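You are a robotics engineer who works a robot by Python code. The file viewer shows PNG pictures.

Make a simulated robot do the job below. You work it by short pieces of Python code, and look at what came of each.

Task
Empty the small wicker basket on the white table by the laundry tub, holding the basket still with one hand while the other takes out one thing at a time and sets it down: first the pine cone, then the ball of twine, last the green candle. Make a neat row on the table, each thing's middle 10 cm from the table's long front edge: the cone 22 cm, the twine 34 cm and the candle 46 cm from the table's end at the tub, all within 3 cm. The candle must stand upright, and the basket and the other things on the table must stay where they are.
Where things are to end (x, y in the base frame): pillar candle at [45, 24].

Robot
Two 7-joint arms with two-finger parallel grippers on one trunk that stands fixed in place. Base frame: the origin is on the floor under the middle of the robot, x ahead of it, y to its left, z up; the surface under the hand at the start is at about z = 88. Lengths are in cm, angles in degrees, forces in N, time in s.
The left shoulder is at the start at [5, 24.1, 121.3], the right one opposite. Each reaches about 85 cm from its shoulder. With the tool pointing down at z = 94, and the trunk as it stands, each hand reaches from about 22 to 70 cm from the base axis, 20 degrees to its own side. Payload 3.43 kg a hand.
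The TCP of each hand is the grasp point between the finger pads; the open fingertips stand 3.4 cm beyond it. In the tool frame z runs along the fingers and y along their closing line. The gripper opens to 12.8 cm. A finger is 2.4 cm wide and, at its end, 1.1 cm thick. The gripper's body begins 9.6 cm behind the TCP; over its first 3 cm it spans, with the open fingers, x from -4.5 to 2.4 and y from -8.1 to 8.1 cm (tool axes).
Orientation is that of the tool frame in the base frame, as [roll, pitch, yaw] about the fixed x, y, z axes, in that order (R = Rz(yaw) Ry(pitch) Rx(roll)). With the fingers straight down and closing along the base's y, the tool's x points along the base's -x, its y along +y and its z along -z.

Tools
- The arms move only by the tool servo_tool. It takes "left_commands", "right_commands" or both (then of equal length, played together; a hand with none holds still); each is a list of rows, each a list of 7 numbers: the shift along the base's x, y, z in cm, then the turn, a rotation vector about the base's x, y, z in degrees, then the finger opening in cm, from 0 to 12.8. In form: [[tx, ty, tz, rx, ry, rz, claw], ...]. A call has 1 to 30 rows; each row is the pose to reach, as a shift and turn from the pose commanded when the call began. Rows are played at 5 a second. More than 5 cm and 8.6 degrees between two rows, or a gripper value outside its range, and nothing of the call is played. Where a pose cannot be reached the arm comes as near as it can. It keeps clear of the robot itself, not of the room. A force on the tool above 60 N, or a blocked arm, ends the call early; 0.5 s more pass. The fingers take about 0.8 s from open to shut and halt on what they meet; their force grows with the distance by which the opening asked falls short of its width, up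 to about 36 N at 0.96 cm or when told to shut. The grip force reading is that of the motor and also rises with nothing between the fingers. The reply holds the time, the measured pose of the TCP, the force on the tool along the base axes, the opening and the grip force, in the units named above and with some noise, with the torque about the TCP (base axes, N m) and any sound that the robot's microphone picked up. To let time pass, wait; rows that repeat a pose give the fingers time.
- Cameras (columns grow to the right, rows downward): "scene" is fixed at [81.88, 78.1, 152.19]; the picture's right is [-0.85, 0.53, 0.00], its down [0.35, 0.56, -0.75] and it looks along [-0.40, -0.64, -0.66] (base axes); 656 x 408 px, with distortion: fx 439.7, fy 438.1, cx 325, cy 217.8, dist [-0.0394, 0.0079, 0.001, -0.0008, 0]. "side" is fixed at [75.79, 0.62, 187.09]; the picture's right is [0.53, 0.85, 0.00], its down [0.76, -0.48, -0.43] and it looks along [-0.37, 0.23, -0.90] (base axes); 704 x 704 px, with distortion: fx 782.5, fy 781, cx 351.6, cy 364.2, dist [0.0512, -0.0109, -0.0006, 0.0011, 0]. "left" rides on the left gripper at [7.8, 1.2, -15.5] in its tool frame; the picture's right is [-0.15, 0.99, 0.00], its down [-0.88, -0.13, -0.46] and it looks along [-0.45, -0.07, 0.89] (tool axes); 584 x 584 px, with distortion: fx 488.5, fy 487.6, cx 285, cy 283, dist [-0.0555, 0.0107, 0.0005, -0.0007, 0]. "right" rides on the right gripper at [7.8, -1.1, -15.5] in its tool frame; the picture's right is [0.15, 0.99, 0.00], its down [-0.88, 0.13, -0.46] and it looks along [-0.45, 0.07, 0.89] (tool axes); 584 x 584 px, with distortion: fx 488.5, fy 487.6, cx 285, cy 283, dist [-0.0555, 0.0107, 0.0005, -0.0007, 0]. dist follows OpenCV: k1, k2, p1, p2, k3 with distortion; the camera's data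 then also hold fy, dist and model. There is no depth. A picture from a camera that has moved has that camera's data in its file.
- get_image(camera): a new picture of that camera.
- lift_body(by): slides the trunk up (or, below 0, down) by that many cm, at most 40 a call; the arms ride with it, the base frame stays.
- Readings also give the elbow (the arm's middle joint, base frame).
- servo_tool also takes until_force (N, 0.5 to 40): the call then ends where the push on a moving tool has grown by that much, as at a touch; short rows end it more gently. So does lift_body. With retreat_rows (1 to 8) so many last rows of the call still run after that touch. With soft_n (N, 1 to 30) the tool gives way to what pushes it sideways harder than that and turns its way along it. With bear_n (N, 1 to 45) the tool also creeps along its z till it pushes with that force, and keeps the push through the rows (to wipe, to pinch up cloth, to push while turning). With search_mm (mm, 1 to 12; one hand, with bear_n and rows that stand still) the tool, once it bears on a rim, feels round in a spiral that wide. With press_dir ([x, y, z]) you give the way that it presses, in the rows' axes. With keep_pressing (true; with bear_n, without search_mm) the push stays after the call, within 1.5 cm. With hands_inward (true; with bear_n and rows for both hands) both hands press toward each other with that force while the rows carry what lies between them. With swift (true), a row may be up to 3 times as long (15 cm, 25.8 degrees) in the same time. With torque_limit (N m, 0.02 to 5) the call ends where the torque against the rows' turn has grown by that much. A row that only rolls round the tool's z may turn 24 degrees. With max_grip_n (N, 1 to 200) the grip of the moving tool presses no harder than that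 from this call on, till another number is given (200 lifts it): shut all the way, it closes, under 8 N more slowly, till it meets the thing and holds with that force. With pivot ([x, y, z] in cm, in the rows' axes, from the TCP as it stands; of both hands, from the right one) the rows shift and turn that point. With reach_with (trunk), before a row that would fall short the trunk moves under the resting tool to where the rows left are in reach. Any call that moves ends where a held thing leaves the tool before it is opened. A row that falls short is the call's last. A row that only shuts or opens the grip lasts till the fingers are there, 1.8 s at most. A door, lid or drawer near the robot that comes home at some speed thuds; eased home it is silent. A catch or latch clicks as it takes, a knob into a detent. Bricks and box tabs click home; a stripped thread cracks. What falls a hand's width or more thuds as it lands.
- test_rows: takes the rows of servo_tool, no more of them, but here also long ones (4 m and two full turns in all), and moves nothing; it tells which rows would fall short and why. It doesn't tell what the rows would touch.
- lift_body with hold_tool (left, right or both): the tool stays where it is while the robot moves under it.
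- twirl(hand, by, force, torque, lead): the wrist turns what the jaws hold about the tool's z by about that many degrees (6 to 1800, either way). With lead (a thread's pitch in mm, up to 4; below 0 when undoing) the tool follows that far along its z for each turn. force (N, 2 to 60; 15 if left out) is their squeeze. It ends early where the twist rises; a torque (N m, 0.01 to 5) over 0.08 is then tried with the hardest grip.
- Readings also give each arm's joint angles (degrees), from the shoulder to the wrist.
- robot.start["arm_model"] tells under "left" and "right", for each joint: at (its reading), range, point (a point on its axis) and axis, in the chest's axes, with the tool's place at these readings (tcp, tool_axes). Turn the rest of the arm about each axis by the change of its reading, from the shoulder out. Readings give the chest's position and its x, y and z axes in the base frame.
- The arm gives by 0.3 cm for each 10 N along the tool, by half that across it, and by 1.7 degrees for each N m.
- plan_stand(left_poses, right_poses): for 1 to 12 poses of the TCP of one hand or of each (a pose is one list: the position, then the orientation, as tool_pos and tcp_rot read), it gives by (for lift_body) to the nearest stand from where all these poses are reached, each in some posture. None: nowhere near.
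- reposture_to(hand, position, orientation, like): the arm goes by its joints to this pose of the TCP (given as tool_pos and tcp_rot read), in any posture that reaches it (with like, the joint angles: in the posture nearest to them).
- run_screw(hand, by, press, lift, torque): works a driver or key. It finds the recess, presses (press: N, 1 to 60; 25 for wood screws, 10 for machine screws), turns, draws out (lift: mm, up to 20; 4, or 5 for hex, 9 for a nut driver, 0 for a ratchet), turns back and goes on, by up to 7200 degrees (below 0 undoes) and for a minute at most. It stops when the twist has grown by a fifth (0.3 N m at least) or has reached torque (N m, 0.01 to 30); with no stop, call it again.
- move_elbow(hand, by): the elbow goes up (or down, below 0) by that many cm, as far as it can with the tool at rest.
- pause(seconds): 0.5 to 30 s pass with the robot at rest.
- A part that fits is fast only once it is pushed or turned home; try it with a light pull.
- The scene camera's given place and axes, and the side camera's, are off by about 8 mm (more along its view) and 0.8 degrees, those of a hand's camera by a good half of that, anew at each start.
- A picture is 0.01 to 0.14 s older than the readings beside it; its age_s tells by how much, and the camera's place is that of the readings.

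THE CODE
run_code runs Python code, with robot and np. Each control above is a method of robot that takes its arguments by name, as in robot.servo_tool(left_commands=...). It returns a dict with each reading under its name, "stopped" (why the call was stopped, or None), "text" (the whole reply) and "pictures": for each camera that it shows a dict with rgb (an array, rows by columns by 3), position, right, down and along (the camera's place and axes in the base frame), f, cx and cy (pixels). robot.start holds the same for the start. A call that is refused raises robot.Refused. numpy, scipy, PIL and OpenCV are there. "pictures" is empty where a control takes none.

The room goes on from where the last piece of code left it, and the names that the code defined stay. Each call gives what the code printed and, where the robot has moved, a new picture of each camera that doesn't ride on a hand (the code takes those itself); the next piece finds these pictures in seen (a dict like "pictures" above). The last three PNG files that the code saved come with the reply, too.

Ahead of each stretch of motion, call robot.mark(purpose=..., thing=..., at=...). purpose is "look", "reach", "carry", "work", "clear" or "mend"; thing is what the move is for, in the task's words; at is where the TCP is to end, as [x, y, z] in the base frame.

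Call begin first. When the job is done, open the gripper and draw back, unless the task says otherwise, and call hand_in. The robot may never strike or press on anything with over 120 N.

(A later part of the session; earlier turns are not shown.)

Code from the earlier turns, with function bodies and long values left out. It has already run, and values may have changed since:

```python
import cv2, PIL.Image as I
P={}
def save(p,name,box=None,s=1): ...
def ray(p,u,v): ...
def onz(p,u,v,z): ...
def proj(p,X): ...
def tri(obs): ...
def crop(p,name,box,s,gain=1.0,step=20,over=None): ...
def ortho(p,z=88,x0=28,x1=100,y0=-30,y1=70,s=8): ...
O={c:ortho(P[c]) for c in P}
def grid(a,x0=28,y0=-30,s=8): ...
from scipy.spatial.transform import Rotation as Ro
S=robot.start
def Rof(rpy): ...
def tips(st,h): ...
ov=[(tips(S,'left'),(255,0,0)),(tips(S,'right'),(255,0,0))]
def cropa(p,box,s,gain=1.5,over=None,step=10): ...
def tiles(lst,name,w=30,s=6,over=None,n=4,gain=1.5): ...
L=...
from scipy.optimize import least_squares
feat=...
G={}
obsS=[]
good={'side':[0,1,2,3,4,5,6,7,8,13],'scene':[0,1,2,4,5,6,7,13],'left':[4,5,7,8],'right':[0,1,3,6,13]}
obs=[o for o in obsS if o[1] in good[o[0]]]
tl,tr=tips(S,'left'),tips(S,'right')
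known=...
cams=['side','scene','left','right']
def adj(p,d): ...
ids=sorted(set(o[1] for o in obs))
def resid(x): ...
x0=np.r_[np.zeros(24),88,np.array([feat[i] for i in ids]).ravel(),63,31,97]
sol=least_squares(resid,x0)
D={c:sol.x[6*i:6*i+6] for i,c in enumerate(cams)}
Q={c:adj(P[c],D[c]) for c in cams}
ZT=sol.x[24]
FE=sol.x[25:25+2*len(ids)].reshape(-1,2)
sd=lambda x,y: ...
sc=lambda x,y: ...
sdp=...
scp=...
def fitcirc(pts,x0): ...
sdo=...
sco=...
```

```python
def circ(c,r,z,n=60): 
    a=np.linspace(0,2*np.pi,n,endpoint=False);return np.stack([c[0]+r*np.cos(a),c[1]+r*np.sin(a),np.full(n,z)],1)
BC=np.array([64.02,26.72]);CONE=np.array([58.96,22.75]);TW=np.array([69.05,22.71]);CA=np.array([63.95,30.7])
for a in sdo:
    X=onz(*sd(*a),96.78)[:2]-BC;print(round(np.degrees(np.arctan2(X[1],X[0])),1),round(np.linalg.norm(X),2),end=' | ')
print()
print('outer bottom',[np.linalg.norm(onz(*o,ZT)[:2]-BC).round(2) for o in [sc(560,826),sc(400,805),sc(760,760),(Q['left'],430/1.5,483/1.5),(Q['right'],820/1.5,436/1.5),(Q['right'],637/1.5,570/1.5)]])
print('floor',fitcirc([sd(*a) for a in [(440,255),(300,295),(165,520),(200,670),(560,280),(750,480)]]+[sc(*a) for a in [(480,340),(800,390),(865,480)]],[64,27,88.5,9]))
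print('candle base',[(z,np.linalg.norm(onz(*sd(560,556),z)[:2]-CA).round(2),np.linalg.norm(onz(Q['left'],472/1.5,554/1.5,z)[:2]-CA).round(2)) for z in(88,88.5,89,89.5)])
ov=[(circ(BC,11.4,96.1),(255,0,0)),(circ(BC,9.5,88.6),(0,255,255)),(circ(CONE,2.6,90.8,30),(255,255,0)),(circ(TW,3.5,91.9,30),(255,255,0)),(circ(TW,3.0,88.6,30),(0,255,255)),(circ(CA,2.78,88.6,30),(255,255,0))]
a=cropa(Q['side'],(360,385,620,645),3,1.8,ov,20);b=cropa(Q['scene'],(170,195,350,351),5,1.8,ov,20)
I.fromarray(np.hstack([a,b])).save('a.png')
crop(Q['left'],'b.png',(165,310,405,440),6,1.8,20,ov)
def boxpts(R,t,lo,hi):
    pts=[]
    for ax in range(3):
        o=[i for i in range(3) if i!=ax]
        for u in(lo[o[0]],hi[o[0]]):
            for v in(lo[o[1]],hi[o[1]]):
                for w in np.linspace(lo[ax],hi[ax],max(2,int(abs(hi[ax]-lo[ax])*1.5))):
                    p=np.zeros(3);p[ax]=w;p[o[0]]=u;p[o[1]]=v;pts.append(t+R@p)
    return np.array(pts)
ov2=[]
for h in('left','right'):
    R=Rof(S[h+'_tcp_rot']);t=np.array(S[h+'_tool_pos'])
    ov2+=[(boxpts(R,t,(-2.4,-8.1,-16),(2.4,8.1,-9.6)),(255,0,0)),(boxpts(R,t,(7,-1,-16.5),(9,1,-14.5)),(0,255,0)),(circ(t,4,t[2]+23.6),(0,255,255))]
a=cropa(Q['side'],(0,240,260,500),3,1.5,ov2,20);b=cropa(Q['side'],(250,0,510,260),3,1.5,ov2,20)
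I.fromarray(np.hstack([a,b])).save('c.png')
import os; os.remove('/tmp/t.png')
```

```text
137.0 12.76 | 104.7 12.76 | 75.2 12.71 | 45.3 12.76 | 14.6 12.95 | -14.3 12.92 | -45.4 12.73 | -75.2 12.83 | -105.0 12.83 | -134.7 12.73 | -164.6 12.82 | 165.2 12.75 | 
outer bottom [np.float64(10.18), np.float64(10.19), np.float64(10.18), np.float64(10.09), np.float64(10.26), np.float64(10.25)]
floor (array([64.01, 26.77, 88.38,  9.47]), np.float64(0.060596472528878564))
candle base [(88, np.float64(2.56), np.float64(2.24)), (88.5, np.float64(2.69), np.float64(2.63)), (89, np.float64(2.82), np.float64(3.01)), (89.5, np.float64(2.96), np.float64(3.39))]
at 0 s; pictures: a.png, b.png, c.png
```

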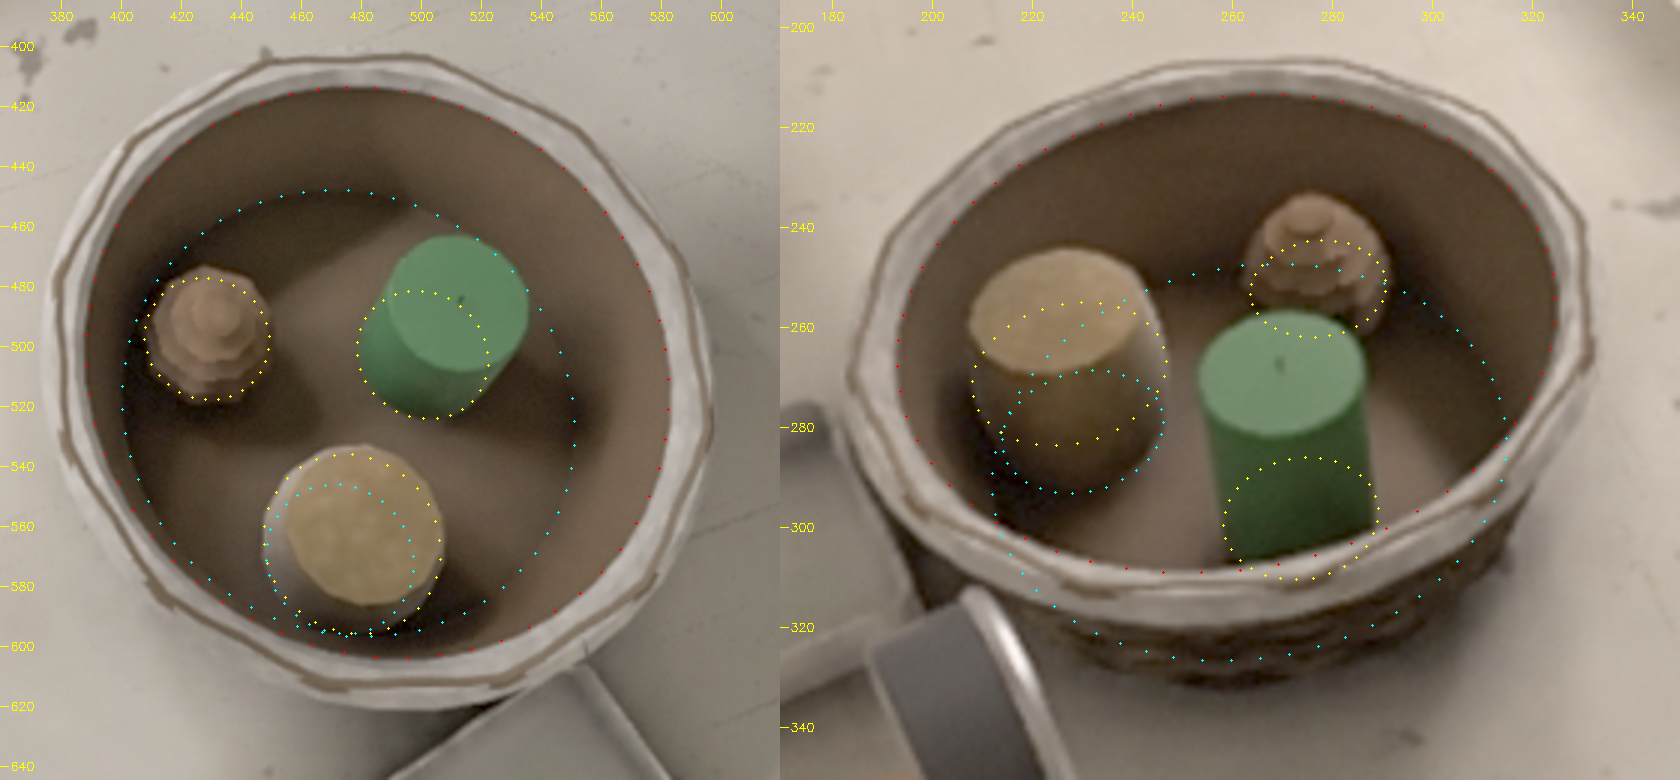

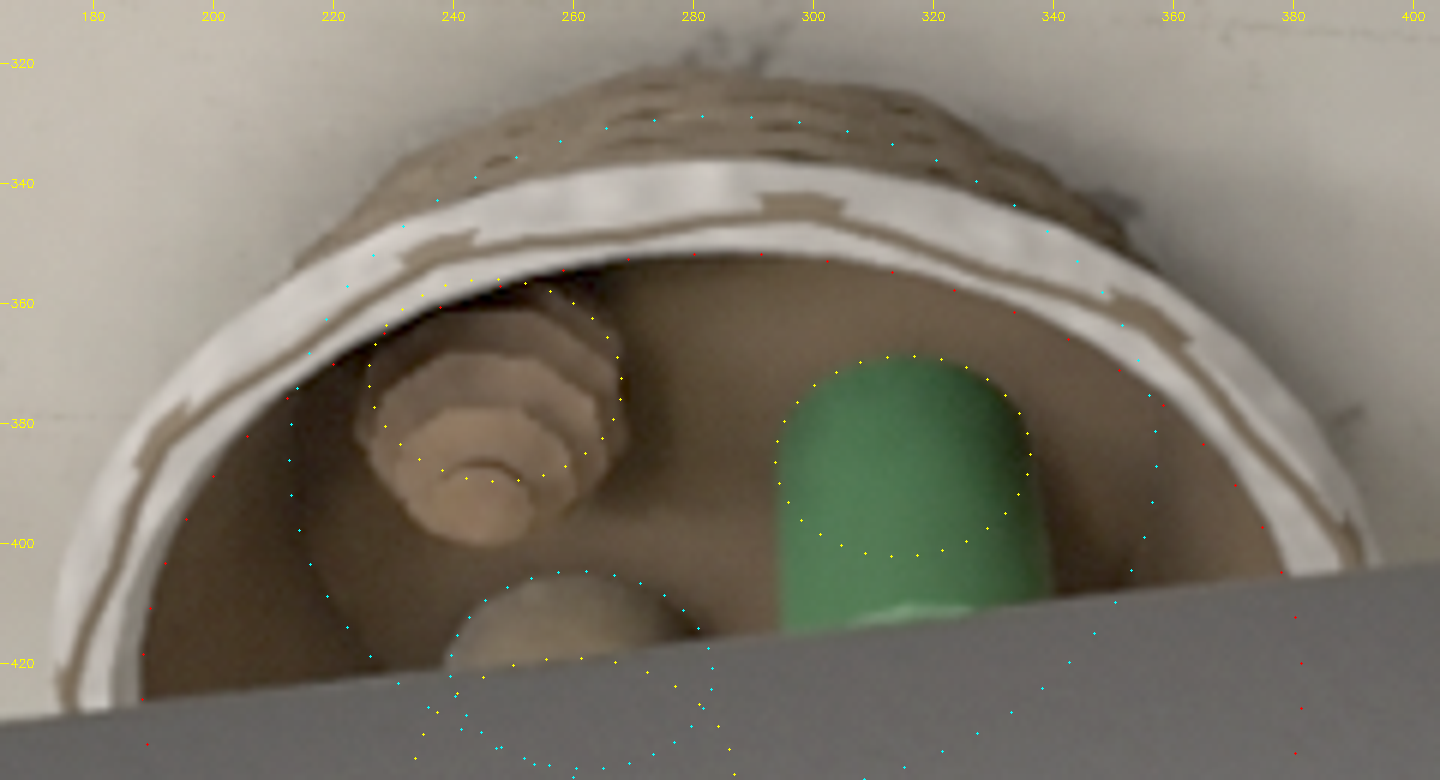

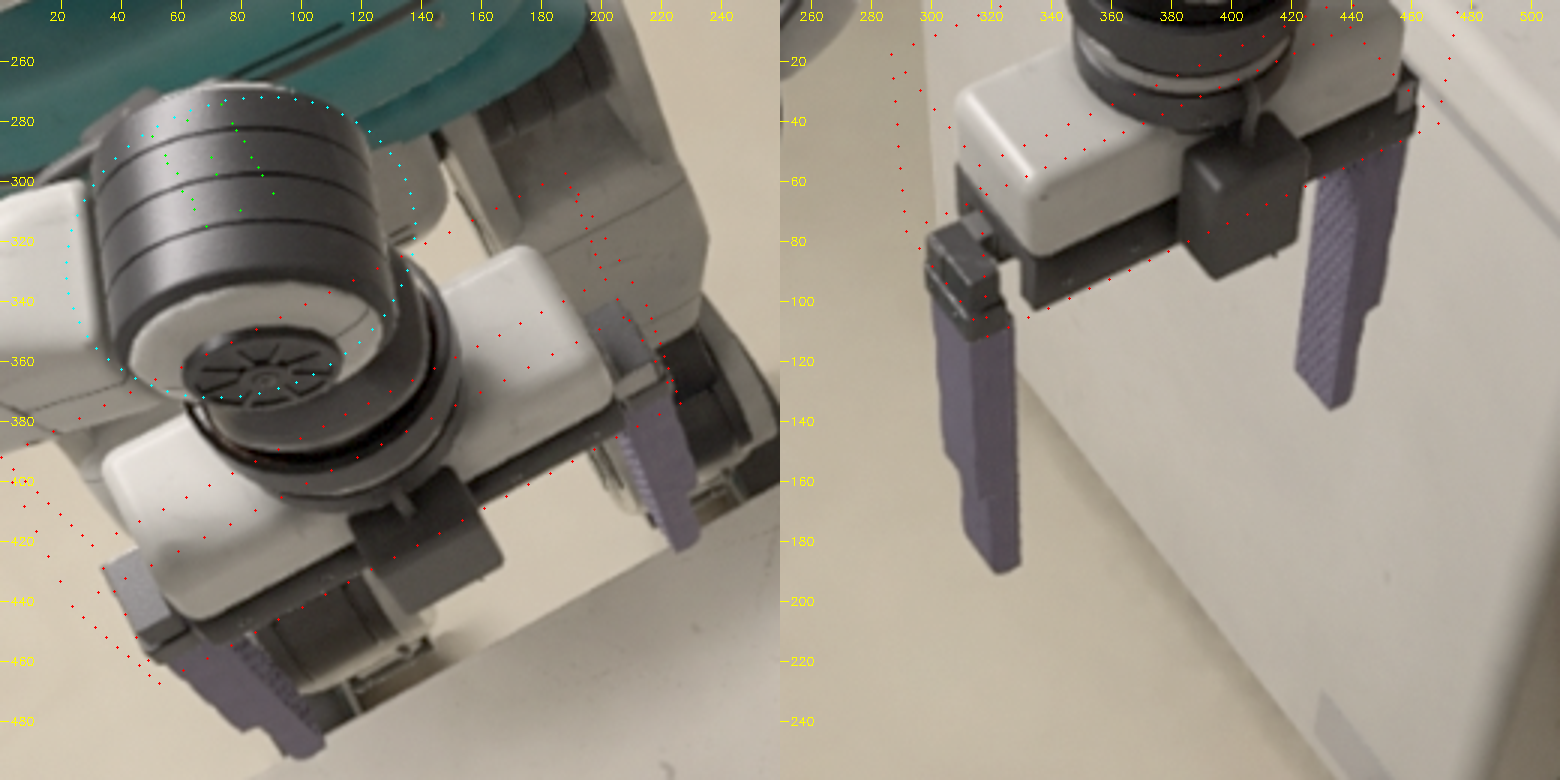

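```python
from scipy.spatial.transform import Slerp
from scipy.interpolate import BSpline
rad=np.radians
def Rleft(az,tilt):   # hand leans back toward azimuth az; camera on upper side
    b=np.array([np.sin(rad(tilt))*np.cos(rad(az)),np.sin(rad(tilt))*np.sin(rad(az)),np.cos(rad(tilt))])
    z=-b;x=np.array([-np.cos(rad(tilt))*np.cos(rad(az)),-np.cos(rad(tilt))*np.sin(rad(az)),np.sin(rad(tilt))])
    return np.stack([x,np.cross(z,x),z],1)
def Rhold(phi,al,be,flip):
    u=np.array([np.cos(rad(phi)),np.sin(rad(phi)),0]);t=np.array([-u[1],u[0],0]);Z=np.array([0,0,1.])
    w=np.sin(rad(al))*u+np.cos(rad(al))*Z
    z=-(-np.sin(rad(be))*t+np.cos(rad(be))*w)
    y=-np.cos(rad(al))*u+np.sin(rad(al))*Z
    if flip:y=-y
    return np.stack([np.cross(y,z),y,z],1)
CMD={h:[np.array(S[h+'_tool_pos'],float),Rof(S[h+'_tcp_rot']),12.8] for h in('left','right')}
def rows(h,poses,c=None):
    c=c or CMD[h]
    return [[*map(float,p-c[0]),*map(float,np.degrees(Ro.from_matrix(R@c[1].T).as_rotvec())),float(np.clip(o,0,12.8))] for p,R,o in poses]
A=np.array
def test(Lp,Rp):
    kw={}
    if Lp: kw['left_commands']=rows('left',Lp)
    if Rp: kw['right_commands']=rows('right',Rp)
    try:
        r=robot.test_rows(**kw);return r
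    except robot.Refused as e: return {'text':'refused '+str(e)}
for flip in(0,1):
  for be in(20,25):
    Rh=Rhold(-90,18,be,flip);ph=A([63.0,14.95,95.3])
    Rm=Ro.from_euler('z',-90*flip,degrees=True).as_matrix()@CMD['right'][1]
    Rc=Rleft(60,30);Rp_=Rleft(125,30);Rt=Rleft(132,30)
    pc=A([*CONE,91.8]);pt=A([*TW,92.8])
    Lp=[(A([45,30,116.]),Rleft(30,15),9),(pc-12*Rc[:,2],Rc,7),(pc-12*Rc[:,2],Rc,7),(pc,Rc,7),(pc+[0,1,11],Rc,5),(A([45,19,101.]),Rp_,5),(A([45,10,95.]),Rp_,5),(A([45.3,.3,94]),Rp_,5),(A([45.3,.3,91.2]),Rp_,5),(A([41,7,101.]),Rp_,8),(A([48,26,105.]),Rt,8),(pt-11*Rt[:,2],Rt,8.4),(pt,Rt,8.4),(pt+[0,0,11],Rt,7),(A([46,22,103.]),Rt,7),(A([45.3,12.3,92.2]),Rt,7)]
    Rp=[(A([52,5,110.]),Rm,8),(ph-8*Rh[:,2],Rh,4)]+[(ph,Rh,1)]*(len(Lp)-2)
    r=test(Lp,Rp);print(flip,be,r['text'])
print(r.keys())
```

```text
0 20 left hand would fall short: row 2, 3, 4, 5, 6, 8, 9, 10, 13, 14 (row 2: joint 1, 2 at its end (1 is at the shoulder); short by 10.7 cm and 16.0 degrees; another posture of the arm reaches the last pose; with reach_with the robot looks for a place from which the rows are in reach)
0 25 left hand would fall short: row 2, 3, 4, 5, 6, 8, 9, 10, 13, 14 (row 2: joint 1, 2 at its end (1 is at the shoulder); short by 10.7 cm and 16.0 degrees; another posture of the arm reaches the last pose; with reach_with the robot looks for a place from which the rows are in reach)
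1 20 left hand would fall short: row 2, 3, 4, 5, 6, 8, 9, 10, 13, 14 (row 2: joint 1, 2 at its end (1 is at the shoulder); short by 10.7 cm and 16.0 degrees; another posture of the arm reaches the last pose; with reach_with the robot looks for a place from which the rows are in reach)
right hand would fall short: row 2, 3, 4, 5, 6, 7, 8, 9, 10, 11, 12, 13, 14, 15, 16 (row 2: the arm would meet the robot's body; short by 10.5 cm and 205.0 degrees; another posture of the arm reaches the last pose; with reach_with the robot looks for a place from which the rows are in reach)
1 25 left hand would fall short: row 2, 3, 4, 5, 6, 8, 9, 10, 13, 14 (row 2: joint 1, 2 at its end (1 is at the shoulder); short by 10.7 cm and 16.0 degrees; another posture of the arm reaches the last pose; with reach_with the robot looks for a place from which the rows are in reach)
right hand would fall short: row 2 (row 2: the arm would meet the robot's body; short by 10.9 cm and 214.0 degrees; another posture of the arm reaches the last pose; with reach_with the robot looks for a place from which the rows are in reach)
dict_keys(['stopped', 'text', 'left hand would fall short', 'right hand would fall short', 'pictures'])
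at 0 s; pictures: scene, side
```

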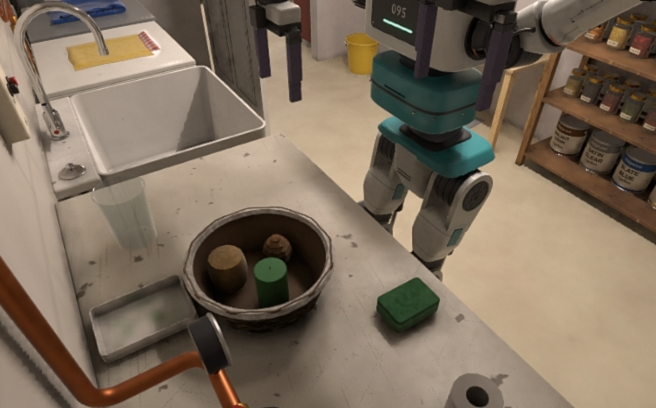

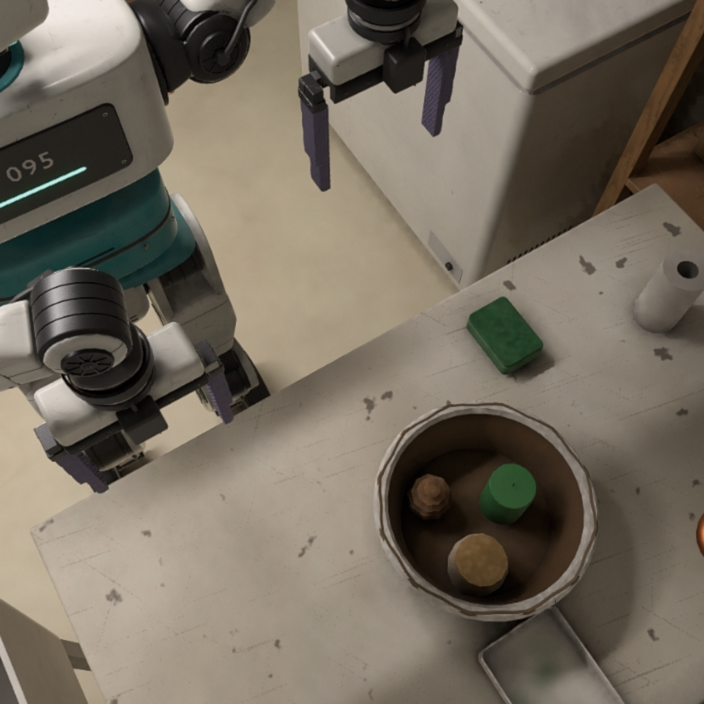

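```python
AM=S['arm_model'];CH=A(S['chest position'])
def fk(h,q):
    m=AM[h];R=np.eye(3);t=np.zeros(3);pts=[]
    for i in range(7):
        p=A(m['point'][i]);a=A(m['axis'][i]);a=a/np.linalg.norm(a)
        pts.append(R@p+t+CH)
        Ri=Ro.from_rotvec(a*rad(q[i]-m['at'][i])).as_matrix()
        t=t+R@(p-Ri@p);R=R@Ri
    return R@A(m['tcp'])+t+CH,R@A(m['tool_axes']).T,A(pts)
def ik(h,p,R,q0,w=0.002,elb=None):
    lo,hi=A(AM[h]['range']).T
    def f(q):
        a,b,pts=fk(h,q);r=np.r_[a-p,20*Ro.from_matrix(b@R.T).as_rotvec(),w*(q-q0)]
        if elb is not None:r=np.r_[r,.1*(pts[3][2]-elb)]
        return r
    s=least_squares(f,np.clip(q0,lo+.1,hi-.1),bounds=(lo,hi));return s.x,np.linalg.norm(s.fun[:6])
def spheres(h,q,o):
    p,R,pts=fk(h,q);out=[]
    for s in np.linspace(0,1,12): out.append((*(pts[3]*(1-s)+pts[5]*s),5-s,0))
    for z in(-20,-17): out.append((*(p+R@[0,0,z]),3.6,1))
    for y in np.linspace(-4.4,4.4,5): out.append((*(p+R@[0,y,-12]),3.1,2))
    out.append((*(p+R@[-3,0,-12]),2.4,2))
    out.append((*(p+R@[7.8,0,-16.5]),2.8,3))
    for s in(-1,1):
        for z in np.linspace(-11,2.5,12):
            for x in(-.6,.6): out.append((*(p+R@[x,s*(o/2+.7),z]),.8,4))
    return A(out)
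nm=['forearm','wrist','body','cam','finger']
def clr(a,b):
    d=np.linalg.norm(a[:,None,:3]-b[None,:,:3],axis=2)-a[:,None,3]-b[None,:,3]
    i,j=np.unravel_index(d.argmin(),d.shape);return round(d.min(),1),nm[int(a[i,4])],nm[int(b[j,4])]
qL0=A(AM['left']['at']);qR0=A(AM['right']['at'])
seedL=A([100,25,80,40,-80,60,-80.])
for s3 in(80,-80):
    q,e=ik('left',pc-12*Rc[:,2],Rc,A([100,25,s3,40,-s3,60,-80.]));print(q,e,fk('left',q)[2][3])
for phi,al,be,dx in[(-90,18,22,-1),(-90,18,30,-1),(-90,22,20,-1)]:
  for flip in(0,1):
    Rh=Rhold(phi,al,be,flip);ph=A([64+dx,14.95,95.3])
    qr,e=ik('right',ph,Rh,qR0+[0,0,0,0,0,0,150*flip]);sr=spheres('right',qr,1)
    print('HOLD',al,be,flip,qr.round(),round(e,2),fk('right',qr)[2][[3,5]].round(1).tolist())
    for n,p,R,o in[('cone',pc,Rleft(60,30),7),('conepl',A([45.3,.3,91.2]),Rleft(125,30),7),('conepl+3',A([45.3,4,94.2]),Rleft(125,30),5),('twine',pt,Rleft(132,30),8.4),('twpl',A([45.3,12.3,92.2]),Rleft(150,30),9),('via',A([47,20,102.]),Rleft(110,30),5)]:
        q,e=ik('left',p,R,seedL);print('   ',n,q.round(),round(e,2),clr(spheres('left',q,o),sr))
```

```text
[  88.02   13.21   -4.59    7.52 -151.15  110.17 -126.15] 2.1967630989265903 [ 35.29  30.97 122.18]
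[  94.94   15.05 -144.98    7.54  -12.75  103.09 -127.19] 2.1965928374016985 [ 35.29  30.97 122.19]
HOLD 18 22 0 [  87.  -15.  -98.   37.  -95.   56. -121.] 0.0 [[34.4, -14.2, 119.4], [54.2, 8.2, 116.1]]
    cone [  77.    8.   -1.    9. -153.  104. -126.] 0.03 (np.float64(2.1), 'finger', 'finger')
    conepl [  23.    1.  -28.  112. -155.  102.  -14.] 0.0 (np.float64(1.3), 'cam', 'forearm')
    conepl+3 [  26.    6.  -24.  116. -148.  107.  -13.] 0.0 (np.float64(-1.1), 'body', 'cam')
    twine [  58.    6.    4.   49. -156.   89.  -52.] 0.0 (np.float64(1.1), 'finger', 'finger')
    twpl [  15.    4.  -15.  125. -164.  108.   -6.] 0.0 (np.float64(1.2), 'cam', 'cam')
    via [  38.   28.   -8.  109. -113.  115.  -31.] 0.0 (np.float64(6.7), 'finger', 'cam')
HOLD 18 22 1 [ 87. -15. -97.  37. -95.  57.  59.] 0.0 [[34.4, -14.2, 119.3], [54.2, 8.2, 116.1]]
    cone [  77.    8.   -1.    9. -153.  104. -126.] 0.03 (np.float64(2.1), 'finger', 'finger')
    conepl [  23.    1.  -28.  112. -155.  102.  -14.] 0.0 (np.float64(1.3), 'cam', 'forearm')
    conepl+3 [  26.    6.  -24.  116. -148.  107.  -13.] 0.0 (np.float64(-0.0), 'cam', 'forearm')
    twine [  58.    6.    4.   49. -156.   89.  -52.] 0.0 (np.float64(1.1), 'finger', 'finger')
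    twpl [  15.    4.  -15.  125. -164.  108.   -6.] 0.0 (np.float64(5.5), 'cam', 'forearm')
    via [  38.   28.   -8.  109. -113.  115.  -31.] 0.0 (np.float64(7.0), 'finger', 'body')
HOLD 18 30 0 [  88.  -11. -101.   50. -107.   52. -105.] 0.0 [[35.0, -16.2, 119.6], [51.2, 8.6, 114.7]]
    cone [  77.    8.   -1.    9. -153.  104. -126.] 0.03 (np.float64(2.2), 'finger', 'finger')
    conepl [  23.    1.  -28.  112. -155.  102.  -14.] 0.0 (np.float64(0.0), 'cam', 'forearm')
    conepl+3 [  26.    6.  -24.  116. -148.  107.  -13.] 0.0 (np.float64(-3.3), 'body', 'cam')
    twine [  58.    6.    4.   49. -156.   89.  -52.] 0.0 (np.float64(1.1), 'finger', 'finger')
    twpl [  15.    4.  -15.  125. -164.  108.   -6.] 0.0 (np.float64(1.1), 'cam', 'cam')
    via [  38.   28.   -8.  109. -113.  115.  -31.] 0.0 (np.float64(4.5), 'finger', 'cam')
HOLD 18 30 1 [  86.  -11.  -99.   50. -110.   54.   75.] 0.0 [[35.0, -16.3, 119.1], [51.2, 8.6, 114.7]]
    cone [  77.    8.   -1.    9. -153.  104. -126.] 0.03 (np.float64(2.2), 'finger', 'finger')
    conepl [  23.    1.  -28.  112. -155.  102.  -14.] 0.0 (np.float64(-0.1), 'cam', 'forearm')
    conepl+3 [  26.    6.  -24.  116. -148.  107.  -13.] 0.0 (np.float64(-1.9), 'cam', 'forearm')
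    twine [  58.    6.    4.   49. -156.   89.  -52.] 0.0 (np.float64(1.1), 'finger', 'finger')
    twpl [  15.    4.  -15.  125. -164.  108.   -6.] 0.0 (np.float64(2.7), 'cam', 'forearm')
    via [  38.   28.   -8.  109. -113.  115.  -31.] 0.0 (np.float64(5.4), 'finger', 'body')
HOLD 22 20 0 [  86.  -13.  -95.   39.  -93.   55. -123.] 0.0 [[34.8, -15.4, 118.9], [54.9, 6.6, 115.9]]
    cone [  77.    8.   -1.    9. -153.  104. -126.] 0.03 (np.float64(2.0), 'finger', 'finger')
    conepl [  23.    1.  -28.  112. -155.  102.  -14.] 0.0 (np.float64(1.5), 'cam', 'forearm')
    conepl+3 [  26.    6.  -24.  116. -148.  107.  -13.] 0.0 (np.float64(-0.5), 'body', 'cam')
    twine [  58.    6.    4.   49. -156.   89.  -52.] 0.0 (np.float64(1.0), 'finger', 'finger')
    twpl [  15.    4.  -15.  125. -164.  108.   -6.] 0.0 (np.float64(1.8), 'cam', 'cam')
    via [  38.   28.   -8.  109. -113.  115.  -31.] 0.0 (np.float64(7.7), 'finger', 'cam')
HOLD 22 20 1 [ 86. -13. -95.  39. -93.  55.  57.] 0.0 [[34.7, -15.4, 118.9], [54.9, 6.6, 115.9]]
    cone [  77.    8.   -1.    9. -153.  104. -126.] 0.03 (np.float64(2.0), 'finger', 'finger')
    conepl [  23.    1.  -28.  112. -155.  102.  -14.] 0.0 (np.float64(1.5), 'cam', 'forearm')
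    conepl+3 [  26.    6.  -24.  116. -148.  107.  -13.] 0.0 (np.float64(1.0), 'cam', 'forearm')
    twine [  58.    6.    4.   49. -156.   89.  -52.] 0.0 (np.float64(1.0), 'finger', 'finger')
    twpl [  15.    4.  -15.  125. -164.  108.   -6.] 0.0 (np.float64(6.8), 'cam', 'forearm')
    via [  38.   28.   -8.  109. -113.  115.  -31.] 0.0 (np.float64(7.7), 'finger', 'body')
at 0 s; pictures: none, as the robot has not moved
```

```python
def path(h,wps,v=3.2,w=7.6,blend=.45,n=None,ramp=3,start=None):
    W=[tuple(start or CMD[h])]+[(A(p,float),R,o) for p,R,o in wps]
    def lerp(a,b,t): return (a[0]*(1-t)+b[0]*t,Ro.from_rotvec(t*Ro.from_matrix(b[1]@a[1].T).as_rotvec()).as_matrix()@a[1],a[2]*(1-t)+b[2]*t)
    def cost(a,b): return max(np.linalg.norm(a[0]-b[0])/v,np.degrees(Ro.from_matrix(b[1]@a[1].T).magnitude())/w,1e-6)
    bl=blend if isinstance(blend,list) else [(blend,blend)]*(len(W)-2)
    dense=[W[0]]
    for i in range(1,len(W)):
        last=dense[-1]
        if i<len(W)-1:
            a=lerp(W[i],W[i-1],bl[i-1][0]);b=lerp(W[i],W[i+1],bl[i-1][1])
            dense+=[lerp(last,a,t) for t in np.linspace(0,1,12)[1:]]
            dense+=[lerp(lerp(a,W[i],t),lerp(W[i],b,t),t) for t in np.linspace(0,1,20)[1:]]
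        else: dense+=[lerp(last,W[i],t) for t in np.linspace(0,1,12)[1:]]
    s=np.r_[0,np.cumsum([cost(a,b) for a,b in zip(dense,dense[1:])])]
    n=n or int(np.ceil(s[-1]+ramp))
    k=np.arange(n)+.5;sp=np.minimum(1,np.minimum(k,n-k)/ramp);u=np.cumsum(sp)/sp.sum()*s[-1]
    out=[]
    for x in u:
        j=min(np.searchsorted(s,x),len(s)-1);out.append(lerp(dense[j-1],dense[j],min(1,(x-s[j-1])/(s[j]-s[j-1]))))
    return out
def rows(h,poses,c=None):
    c=c or CMD[h];out=[];prev=np.zeros(3)
    for p,R,o in poses:
        r=np.degrees(Ro.from_matrix(R@c[1].T).as_rotvec());m=np.linalg.norm(r)
        if m>1:
            r2=r*(m-360)/m
            if np.linalg.norm(r2-prev)<np.linalg.norm(r-prev): r=r2
        prev=r;out.append([*map(float,p-c[0]),*map(float,r),float(np.clip(o,0,12.8))])
    return out
def show(r,hs=('left','right')):
    print('t',r.get('t'),'stopped',r['stopped'],{k:v for k,v in r.items() if 'sound' in k or 'short' in k or 'hear' in k},'chest',r.get('chest position'))
    for h in hs: print(' ',h,*[f"{k}={r.get(h+'_'+k)}" for k in('tool_pos','tcp_rot','ft_force','torque','opening','gripper_force','joint angles','elbow')])
def go(left=None,right=None,**kw):
    global LAST
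    if left: kw['left_commands']=rows('left',left)
    if right: kw['right_commands']=rows('right',right)
    r=robot.servo_tool(**kw);LAST=r
    for h,ps in(('left',left),('right',right)):
        if ps:
            CMD[h]=list(ps[-1]) if not r['stopped'] else [A(r[h+'_tool_pos'],float),Rof(r[h+'_tcp_rot']),ps[-1][2]]
    show(r);return r
def cam(c):
    p=robot.get_image(camera=c)['pictures'][c]
    if c in('side','scene'): return adj(p,D[c])
    M0=np.stack([P[c][k] for k in('right','down','along')],1);M=np.stack([p[k] for k in('right','down','along')],1);T=M@M0.T
    return adj(p,np.r_[T@D[c][:3],T@D[c][3:]])
Rh=Rhold(-90,21,20,1);ph=A([62.7,14.65,96.3])
pre=ph-7*Rh[:,2]
Rm=Ro.from_rotvec(.5*Ro.from_matrix(Rhold(-90,21,20,0)@CMD['right'][1].T).as_rotvec()).as_matrix()@Ro.from_euler('z',-90,degrees=True).as_matrix()@CMD['right'][1]
pr=path('right',[((CMD['right'][0]+pre)/2+[1,1,2],Rm,8.5),(pre,Rh,4.5)],w=8.2)
print(len(pr),test(None,pr+[(ph,Rh,4.5),(ph,Rh,1)])['text'])
qr,e=ik('right',ph,Rh,qR0+[0,0,0,0,0,0,150]);print(qr,e)
for elb in(119,123):
    qr,e=ik('right',ph,Rh,qr,elb=elb);sr=spheres('right',qr,1);print(qr,fk('right',qr)[2][3])
    seedL=A([90,20,-70,40,-90,90,-80.])
    for n,c,R,o in[('cone',A([*CONE,91.5]),Rleft(60,25),6.4),('conepl',A([45,.5,90.9]),Rleft(135,25),7),('conepl+3',A([43,3,93.5]),Rleft(135,25),5),('twine',A([*TW,91.9]),Rleft(138,28),8.2),('twpl',A([45,12.4,91.3]),Rleft(150,28),9),('via',A([47,20,102.]),Rleft(110,25),5)]:
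        q,e=ik('left',c-2*R[:,2],R,seedL);sl=spheres('left',q,o);print('   ',n,q.round(),round(e,2),clr(sl,sr),clr(sl[sl[:,4]!=3],sr))
```

```text
26 every row is in reach
[ 87.09 -11.9  -94.88  40.69 -93.25  56.7   57.96] 0.0012888867131468245
[ 85.87 -11.84 -91.86  40.68 -96.44  57.93  57.84] [ 34.88 -15.87 119.02]
    cone [  79.   20.  -70.   27.  -86.   98. -113.] 0.0 (np.float64(2.8), 'finger', 'finger') (np.float64(2.8), 'finger', 'finger')
    conepl [  50.   23.  -60.  114. -133.   91.   27.] 0.0 (np.float64(0.7), 'cam', 'forearm') (np.float64(6.1), 'forearm', 'forearm')
    conepl+3 [  52.   28.  -58.  121. -128.   93.   30.] 0.0 (np.float64(1.1), 'cam', 'forearm') (np.float64(8.0), 'wrist', 'forearm')
    twine [ 73.  32. -68.  55. -98.  66. -24.] 0.0 (np.float64(1.7), 'finger', 'finger') (np.float64(1.7), 'finger', 'finger')
    twpl [  40.   42.  -49.  127. -134.   89.   33.] 0.0 (np.float64(7.2), 'cam', 'forearm') (np.float64(11.3), 'body', 'body')
    via [ 79.  61. -69. 108. -82.  79. -23.] 0.0 (np.float64(7.9), 'finger', 'body') (np.float64(7.9), 'finger', 'body')
[  94.72  -13.84 -114.43   40.7   -71.29   48.84   56.64] [ 34.66 -15.   122.85]
    cone [  79.   20.  -70.   27.  -86.   98. -113.] 0.0 (np.float64(2.8), 'finger', 'finger') (np.float64(2.8), 'finger', 'finger')
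    conepl [  50.   23.  -60.  114. -133.   91.   27.] 0.0 (np.float64(1.8), 'cam', 'forearm') (np.float64(6.2), 'forearm', 'forearm')
    conepl+3 [  52.   28.  -58.  121. -128.   93.   30.] 0.0 (np.float64(1.6), 'cam', 'forearm') (np.float64(8.4), 'body', 'body')
    twine [ 73.  32. -68.  55. -98.  66. -24.] 0.0 (np.float64(1.7), 'finger', 'finger') (np.float64(1.7), 'finger', 'finger')
    twpl [  40.   42.  -49.  127. -134.   89.   33.] 0.0 (np.float64(7.3), 'cam', 'forearm') (np.float64(11.3), 'body', 'body')
    via [ 79.  61. -69. 108. -82.  79. -23.] 0.0 (np.float64(7.9), 'finger', 'body') (np.float64(7.9), 'finger', 'body')
at 0 s; pictures: scene, side
```

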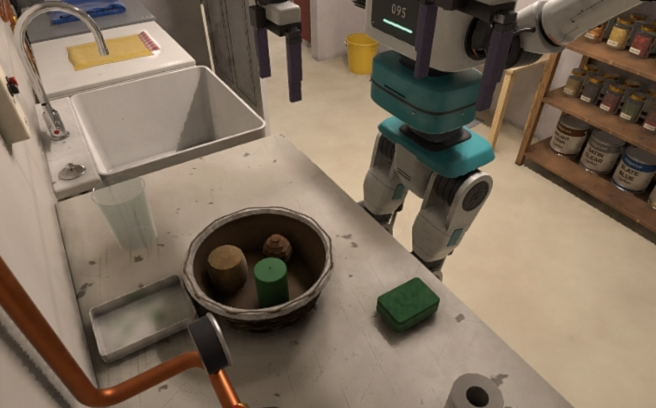

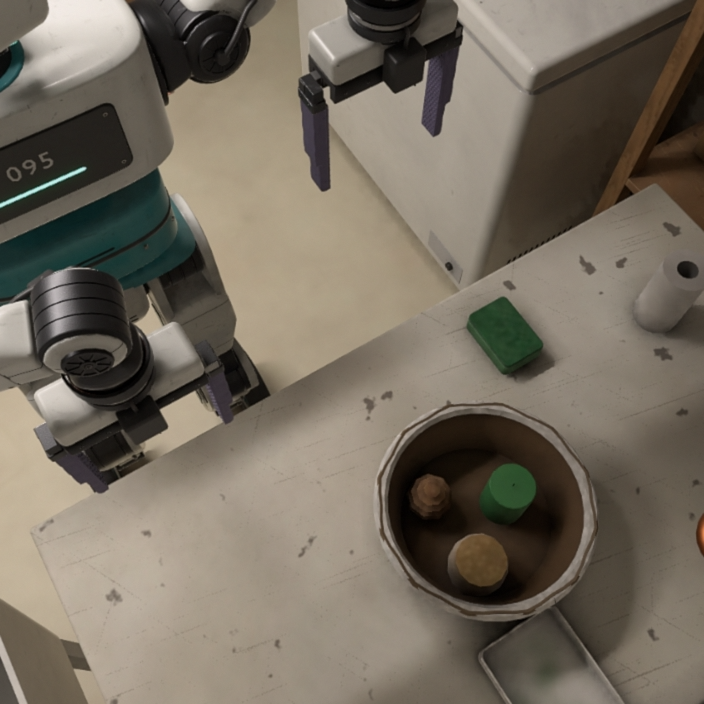

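```python
robot.mark(purpose='reach',thing='wicker basket',at=ph.tolist())
go(right=pr)
pR=cam('right');pS=cam('side');pC=cam('scene')
ov=[(circ(BC,11.4,96.1,120),(255,0,0)),(circ(BC,12.8,96.78,24)[1::2],(0,255,0)),(circ(TW,3.0,95.23,30),(0,255,255)),(circ(CA,2.78,96.5,30),(255,255,0)),(A([ph,[*CONE,94.7]]),(0,0,255))]
crop(pR,'a.png',(0,0,584,584),2,1.3,50,ov)
```

```text
t 5.6 stopped None {} chest [0.03, -0.08, 121.25]
  left tool_pos=[30.15, 32.17, 123.88] tcp_rot=[-180.0, 0.0, -180.0] ft_force=[-0.2, 0.7, 0.2] torque=[-0.01, 0.0, -0.02] opening=12.81 gripper_force=0.1 joint angles=[4.6, 128.9, 26.8, 112.6, -41.6, 98.5, -145.4] elbow=[5.13, 47.77, 141.31]
  right tool_pos=[60.24, 12.23, 102.34] tcp_rot=[-157.6, -18.5, -7.6] ft_force=[0.1, 0.1, 0.5] torque=[0.01, -0.04, 0.0] opening=4.59 gripper_force=0.1 joint angles=[97.3, -2.4, -99.1, 59.0, -87.7, 58.2, 67.2] elbow=[35.72, -20.75, 124.81]
at 6 s; pictures: scene, side, a.png
```

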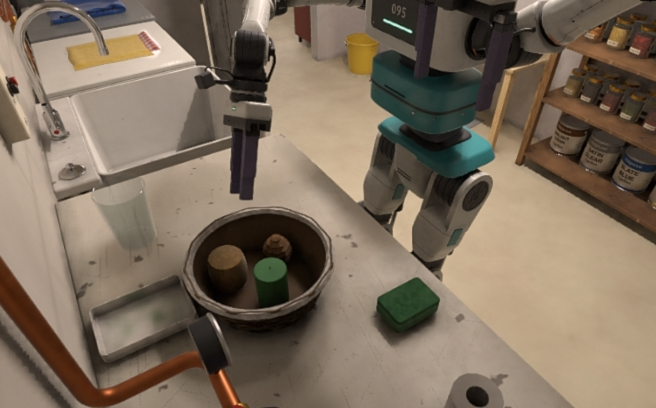

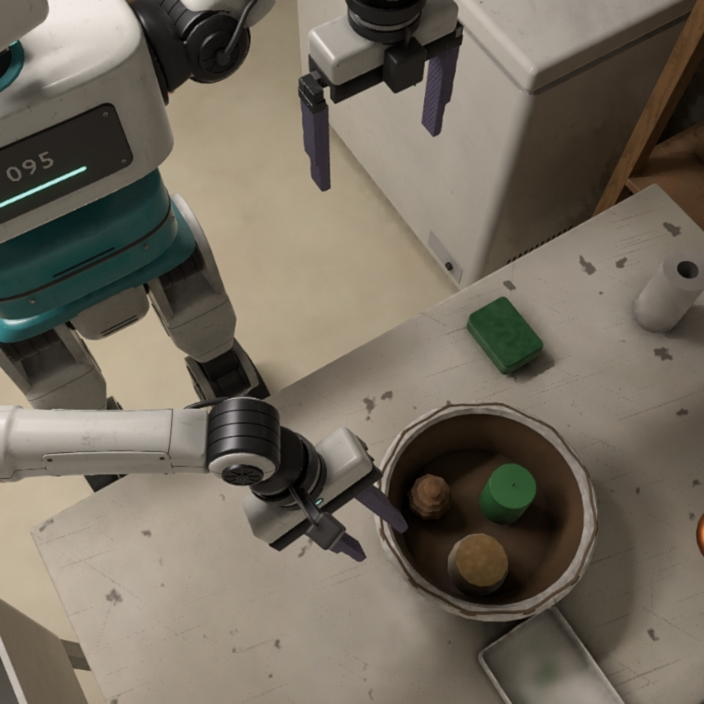

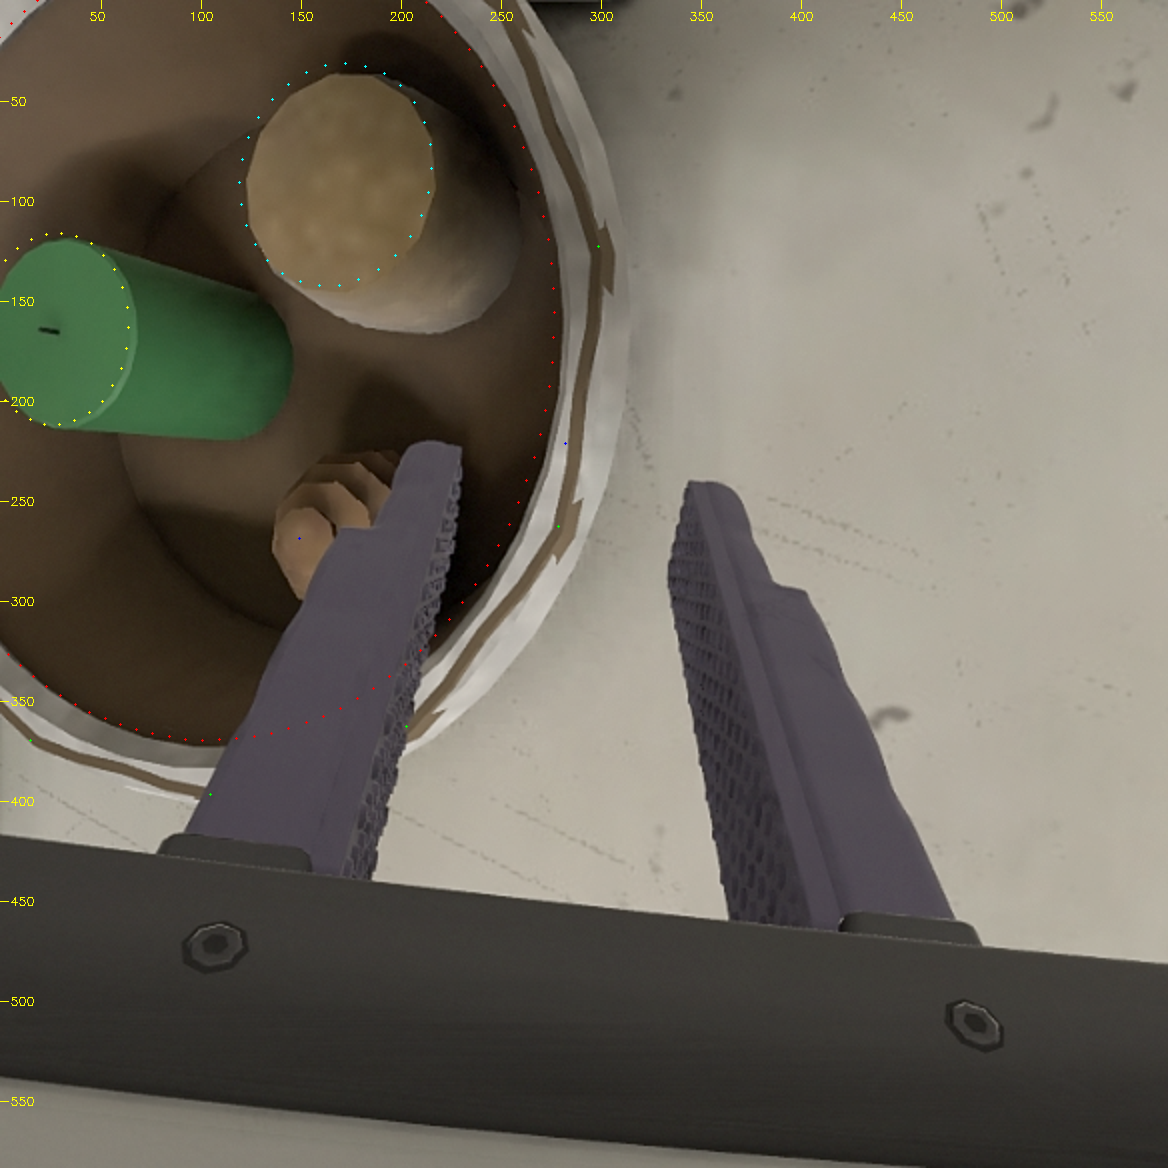

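```python
Rh=Rhold(-90,18.5,20,1);ph=A([62.8,14.43,96.2])
pr=path('right',[(ph,Rh,4.5)],v=1.8,ramp=2)
t=test(None,pr)['text'];print(len(pr),t)
if 'every row' in t:
    robot.mark(purpose='reach',thing='wicker basket',at=ph.tolist())
    r=go(right=pr+[(ph,Rh,0)],max_grip_n=12)
    pR=cam('right');pS=cam('side');pC=cam('scene')
    crop(pR,'a.png',(0,0,584,584),2,1.3,50,ov)
    crop(pC,'b.png',(160,30,360,345),4,1.5,20,ov)
```

```text
6 every row is in reach
t 9.3 stopped None {} chest [0.03, -0.08, 121.25]
  left tool_pos=[30.15, 32.17, 123.88] tcp_rot=[-180.0, 0.0, -180.0] ft_force=[0.6, -0.2, -0.2] torque=[-0.01, 0.02, 0.01] opening=12.81 gripper_force=0.0 joint angles=[4.6, 128.9, 26.8, 112.6, -41.6, 98.5, -145.4] elbow=[5.13, 47.77, 141.31]
  right tool_pos=[62.72, 14.57, 96.28] tcp_rot=[-160.2, -18.9, -6.9] ft_force=[0.4, 0.4, 0.5] torque=[0.03, 0.06, -0.19] opening=2.24 gripper_force=9.8 joint angles=[89.4, -13.9, -100.7, 38.3, -88.0, 56.4, 57.4] elbow=[34.54, -14.9, 120.49]
at 9 s; pictures: scene, side, a.png, b.png
```

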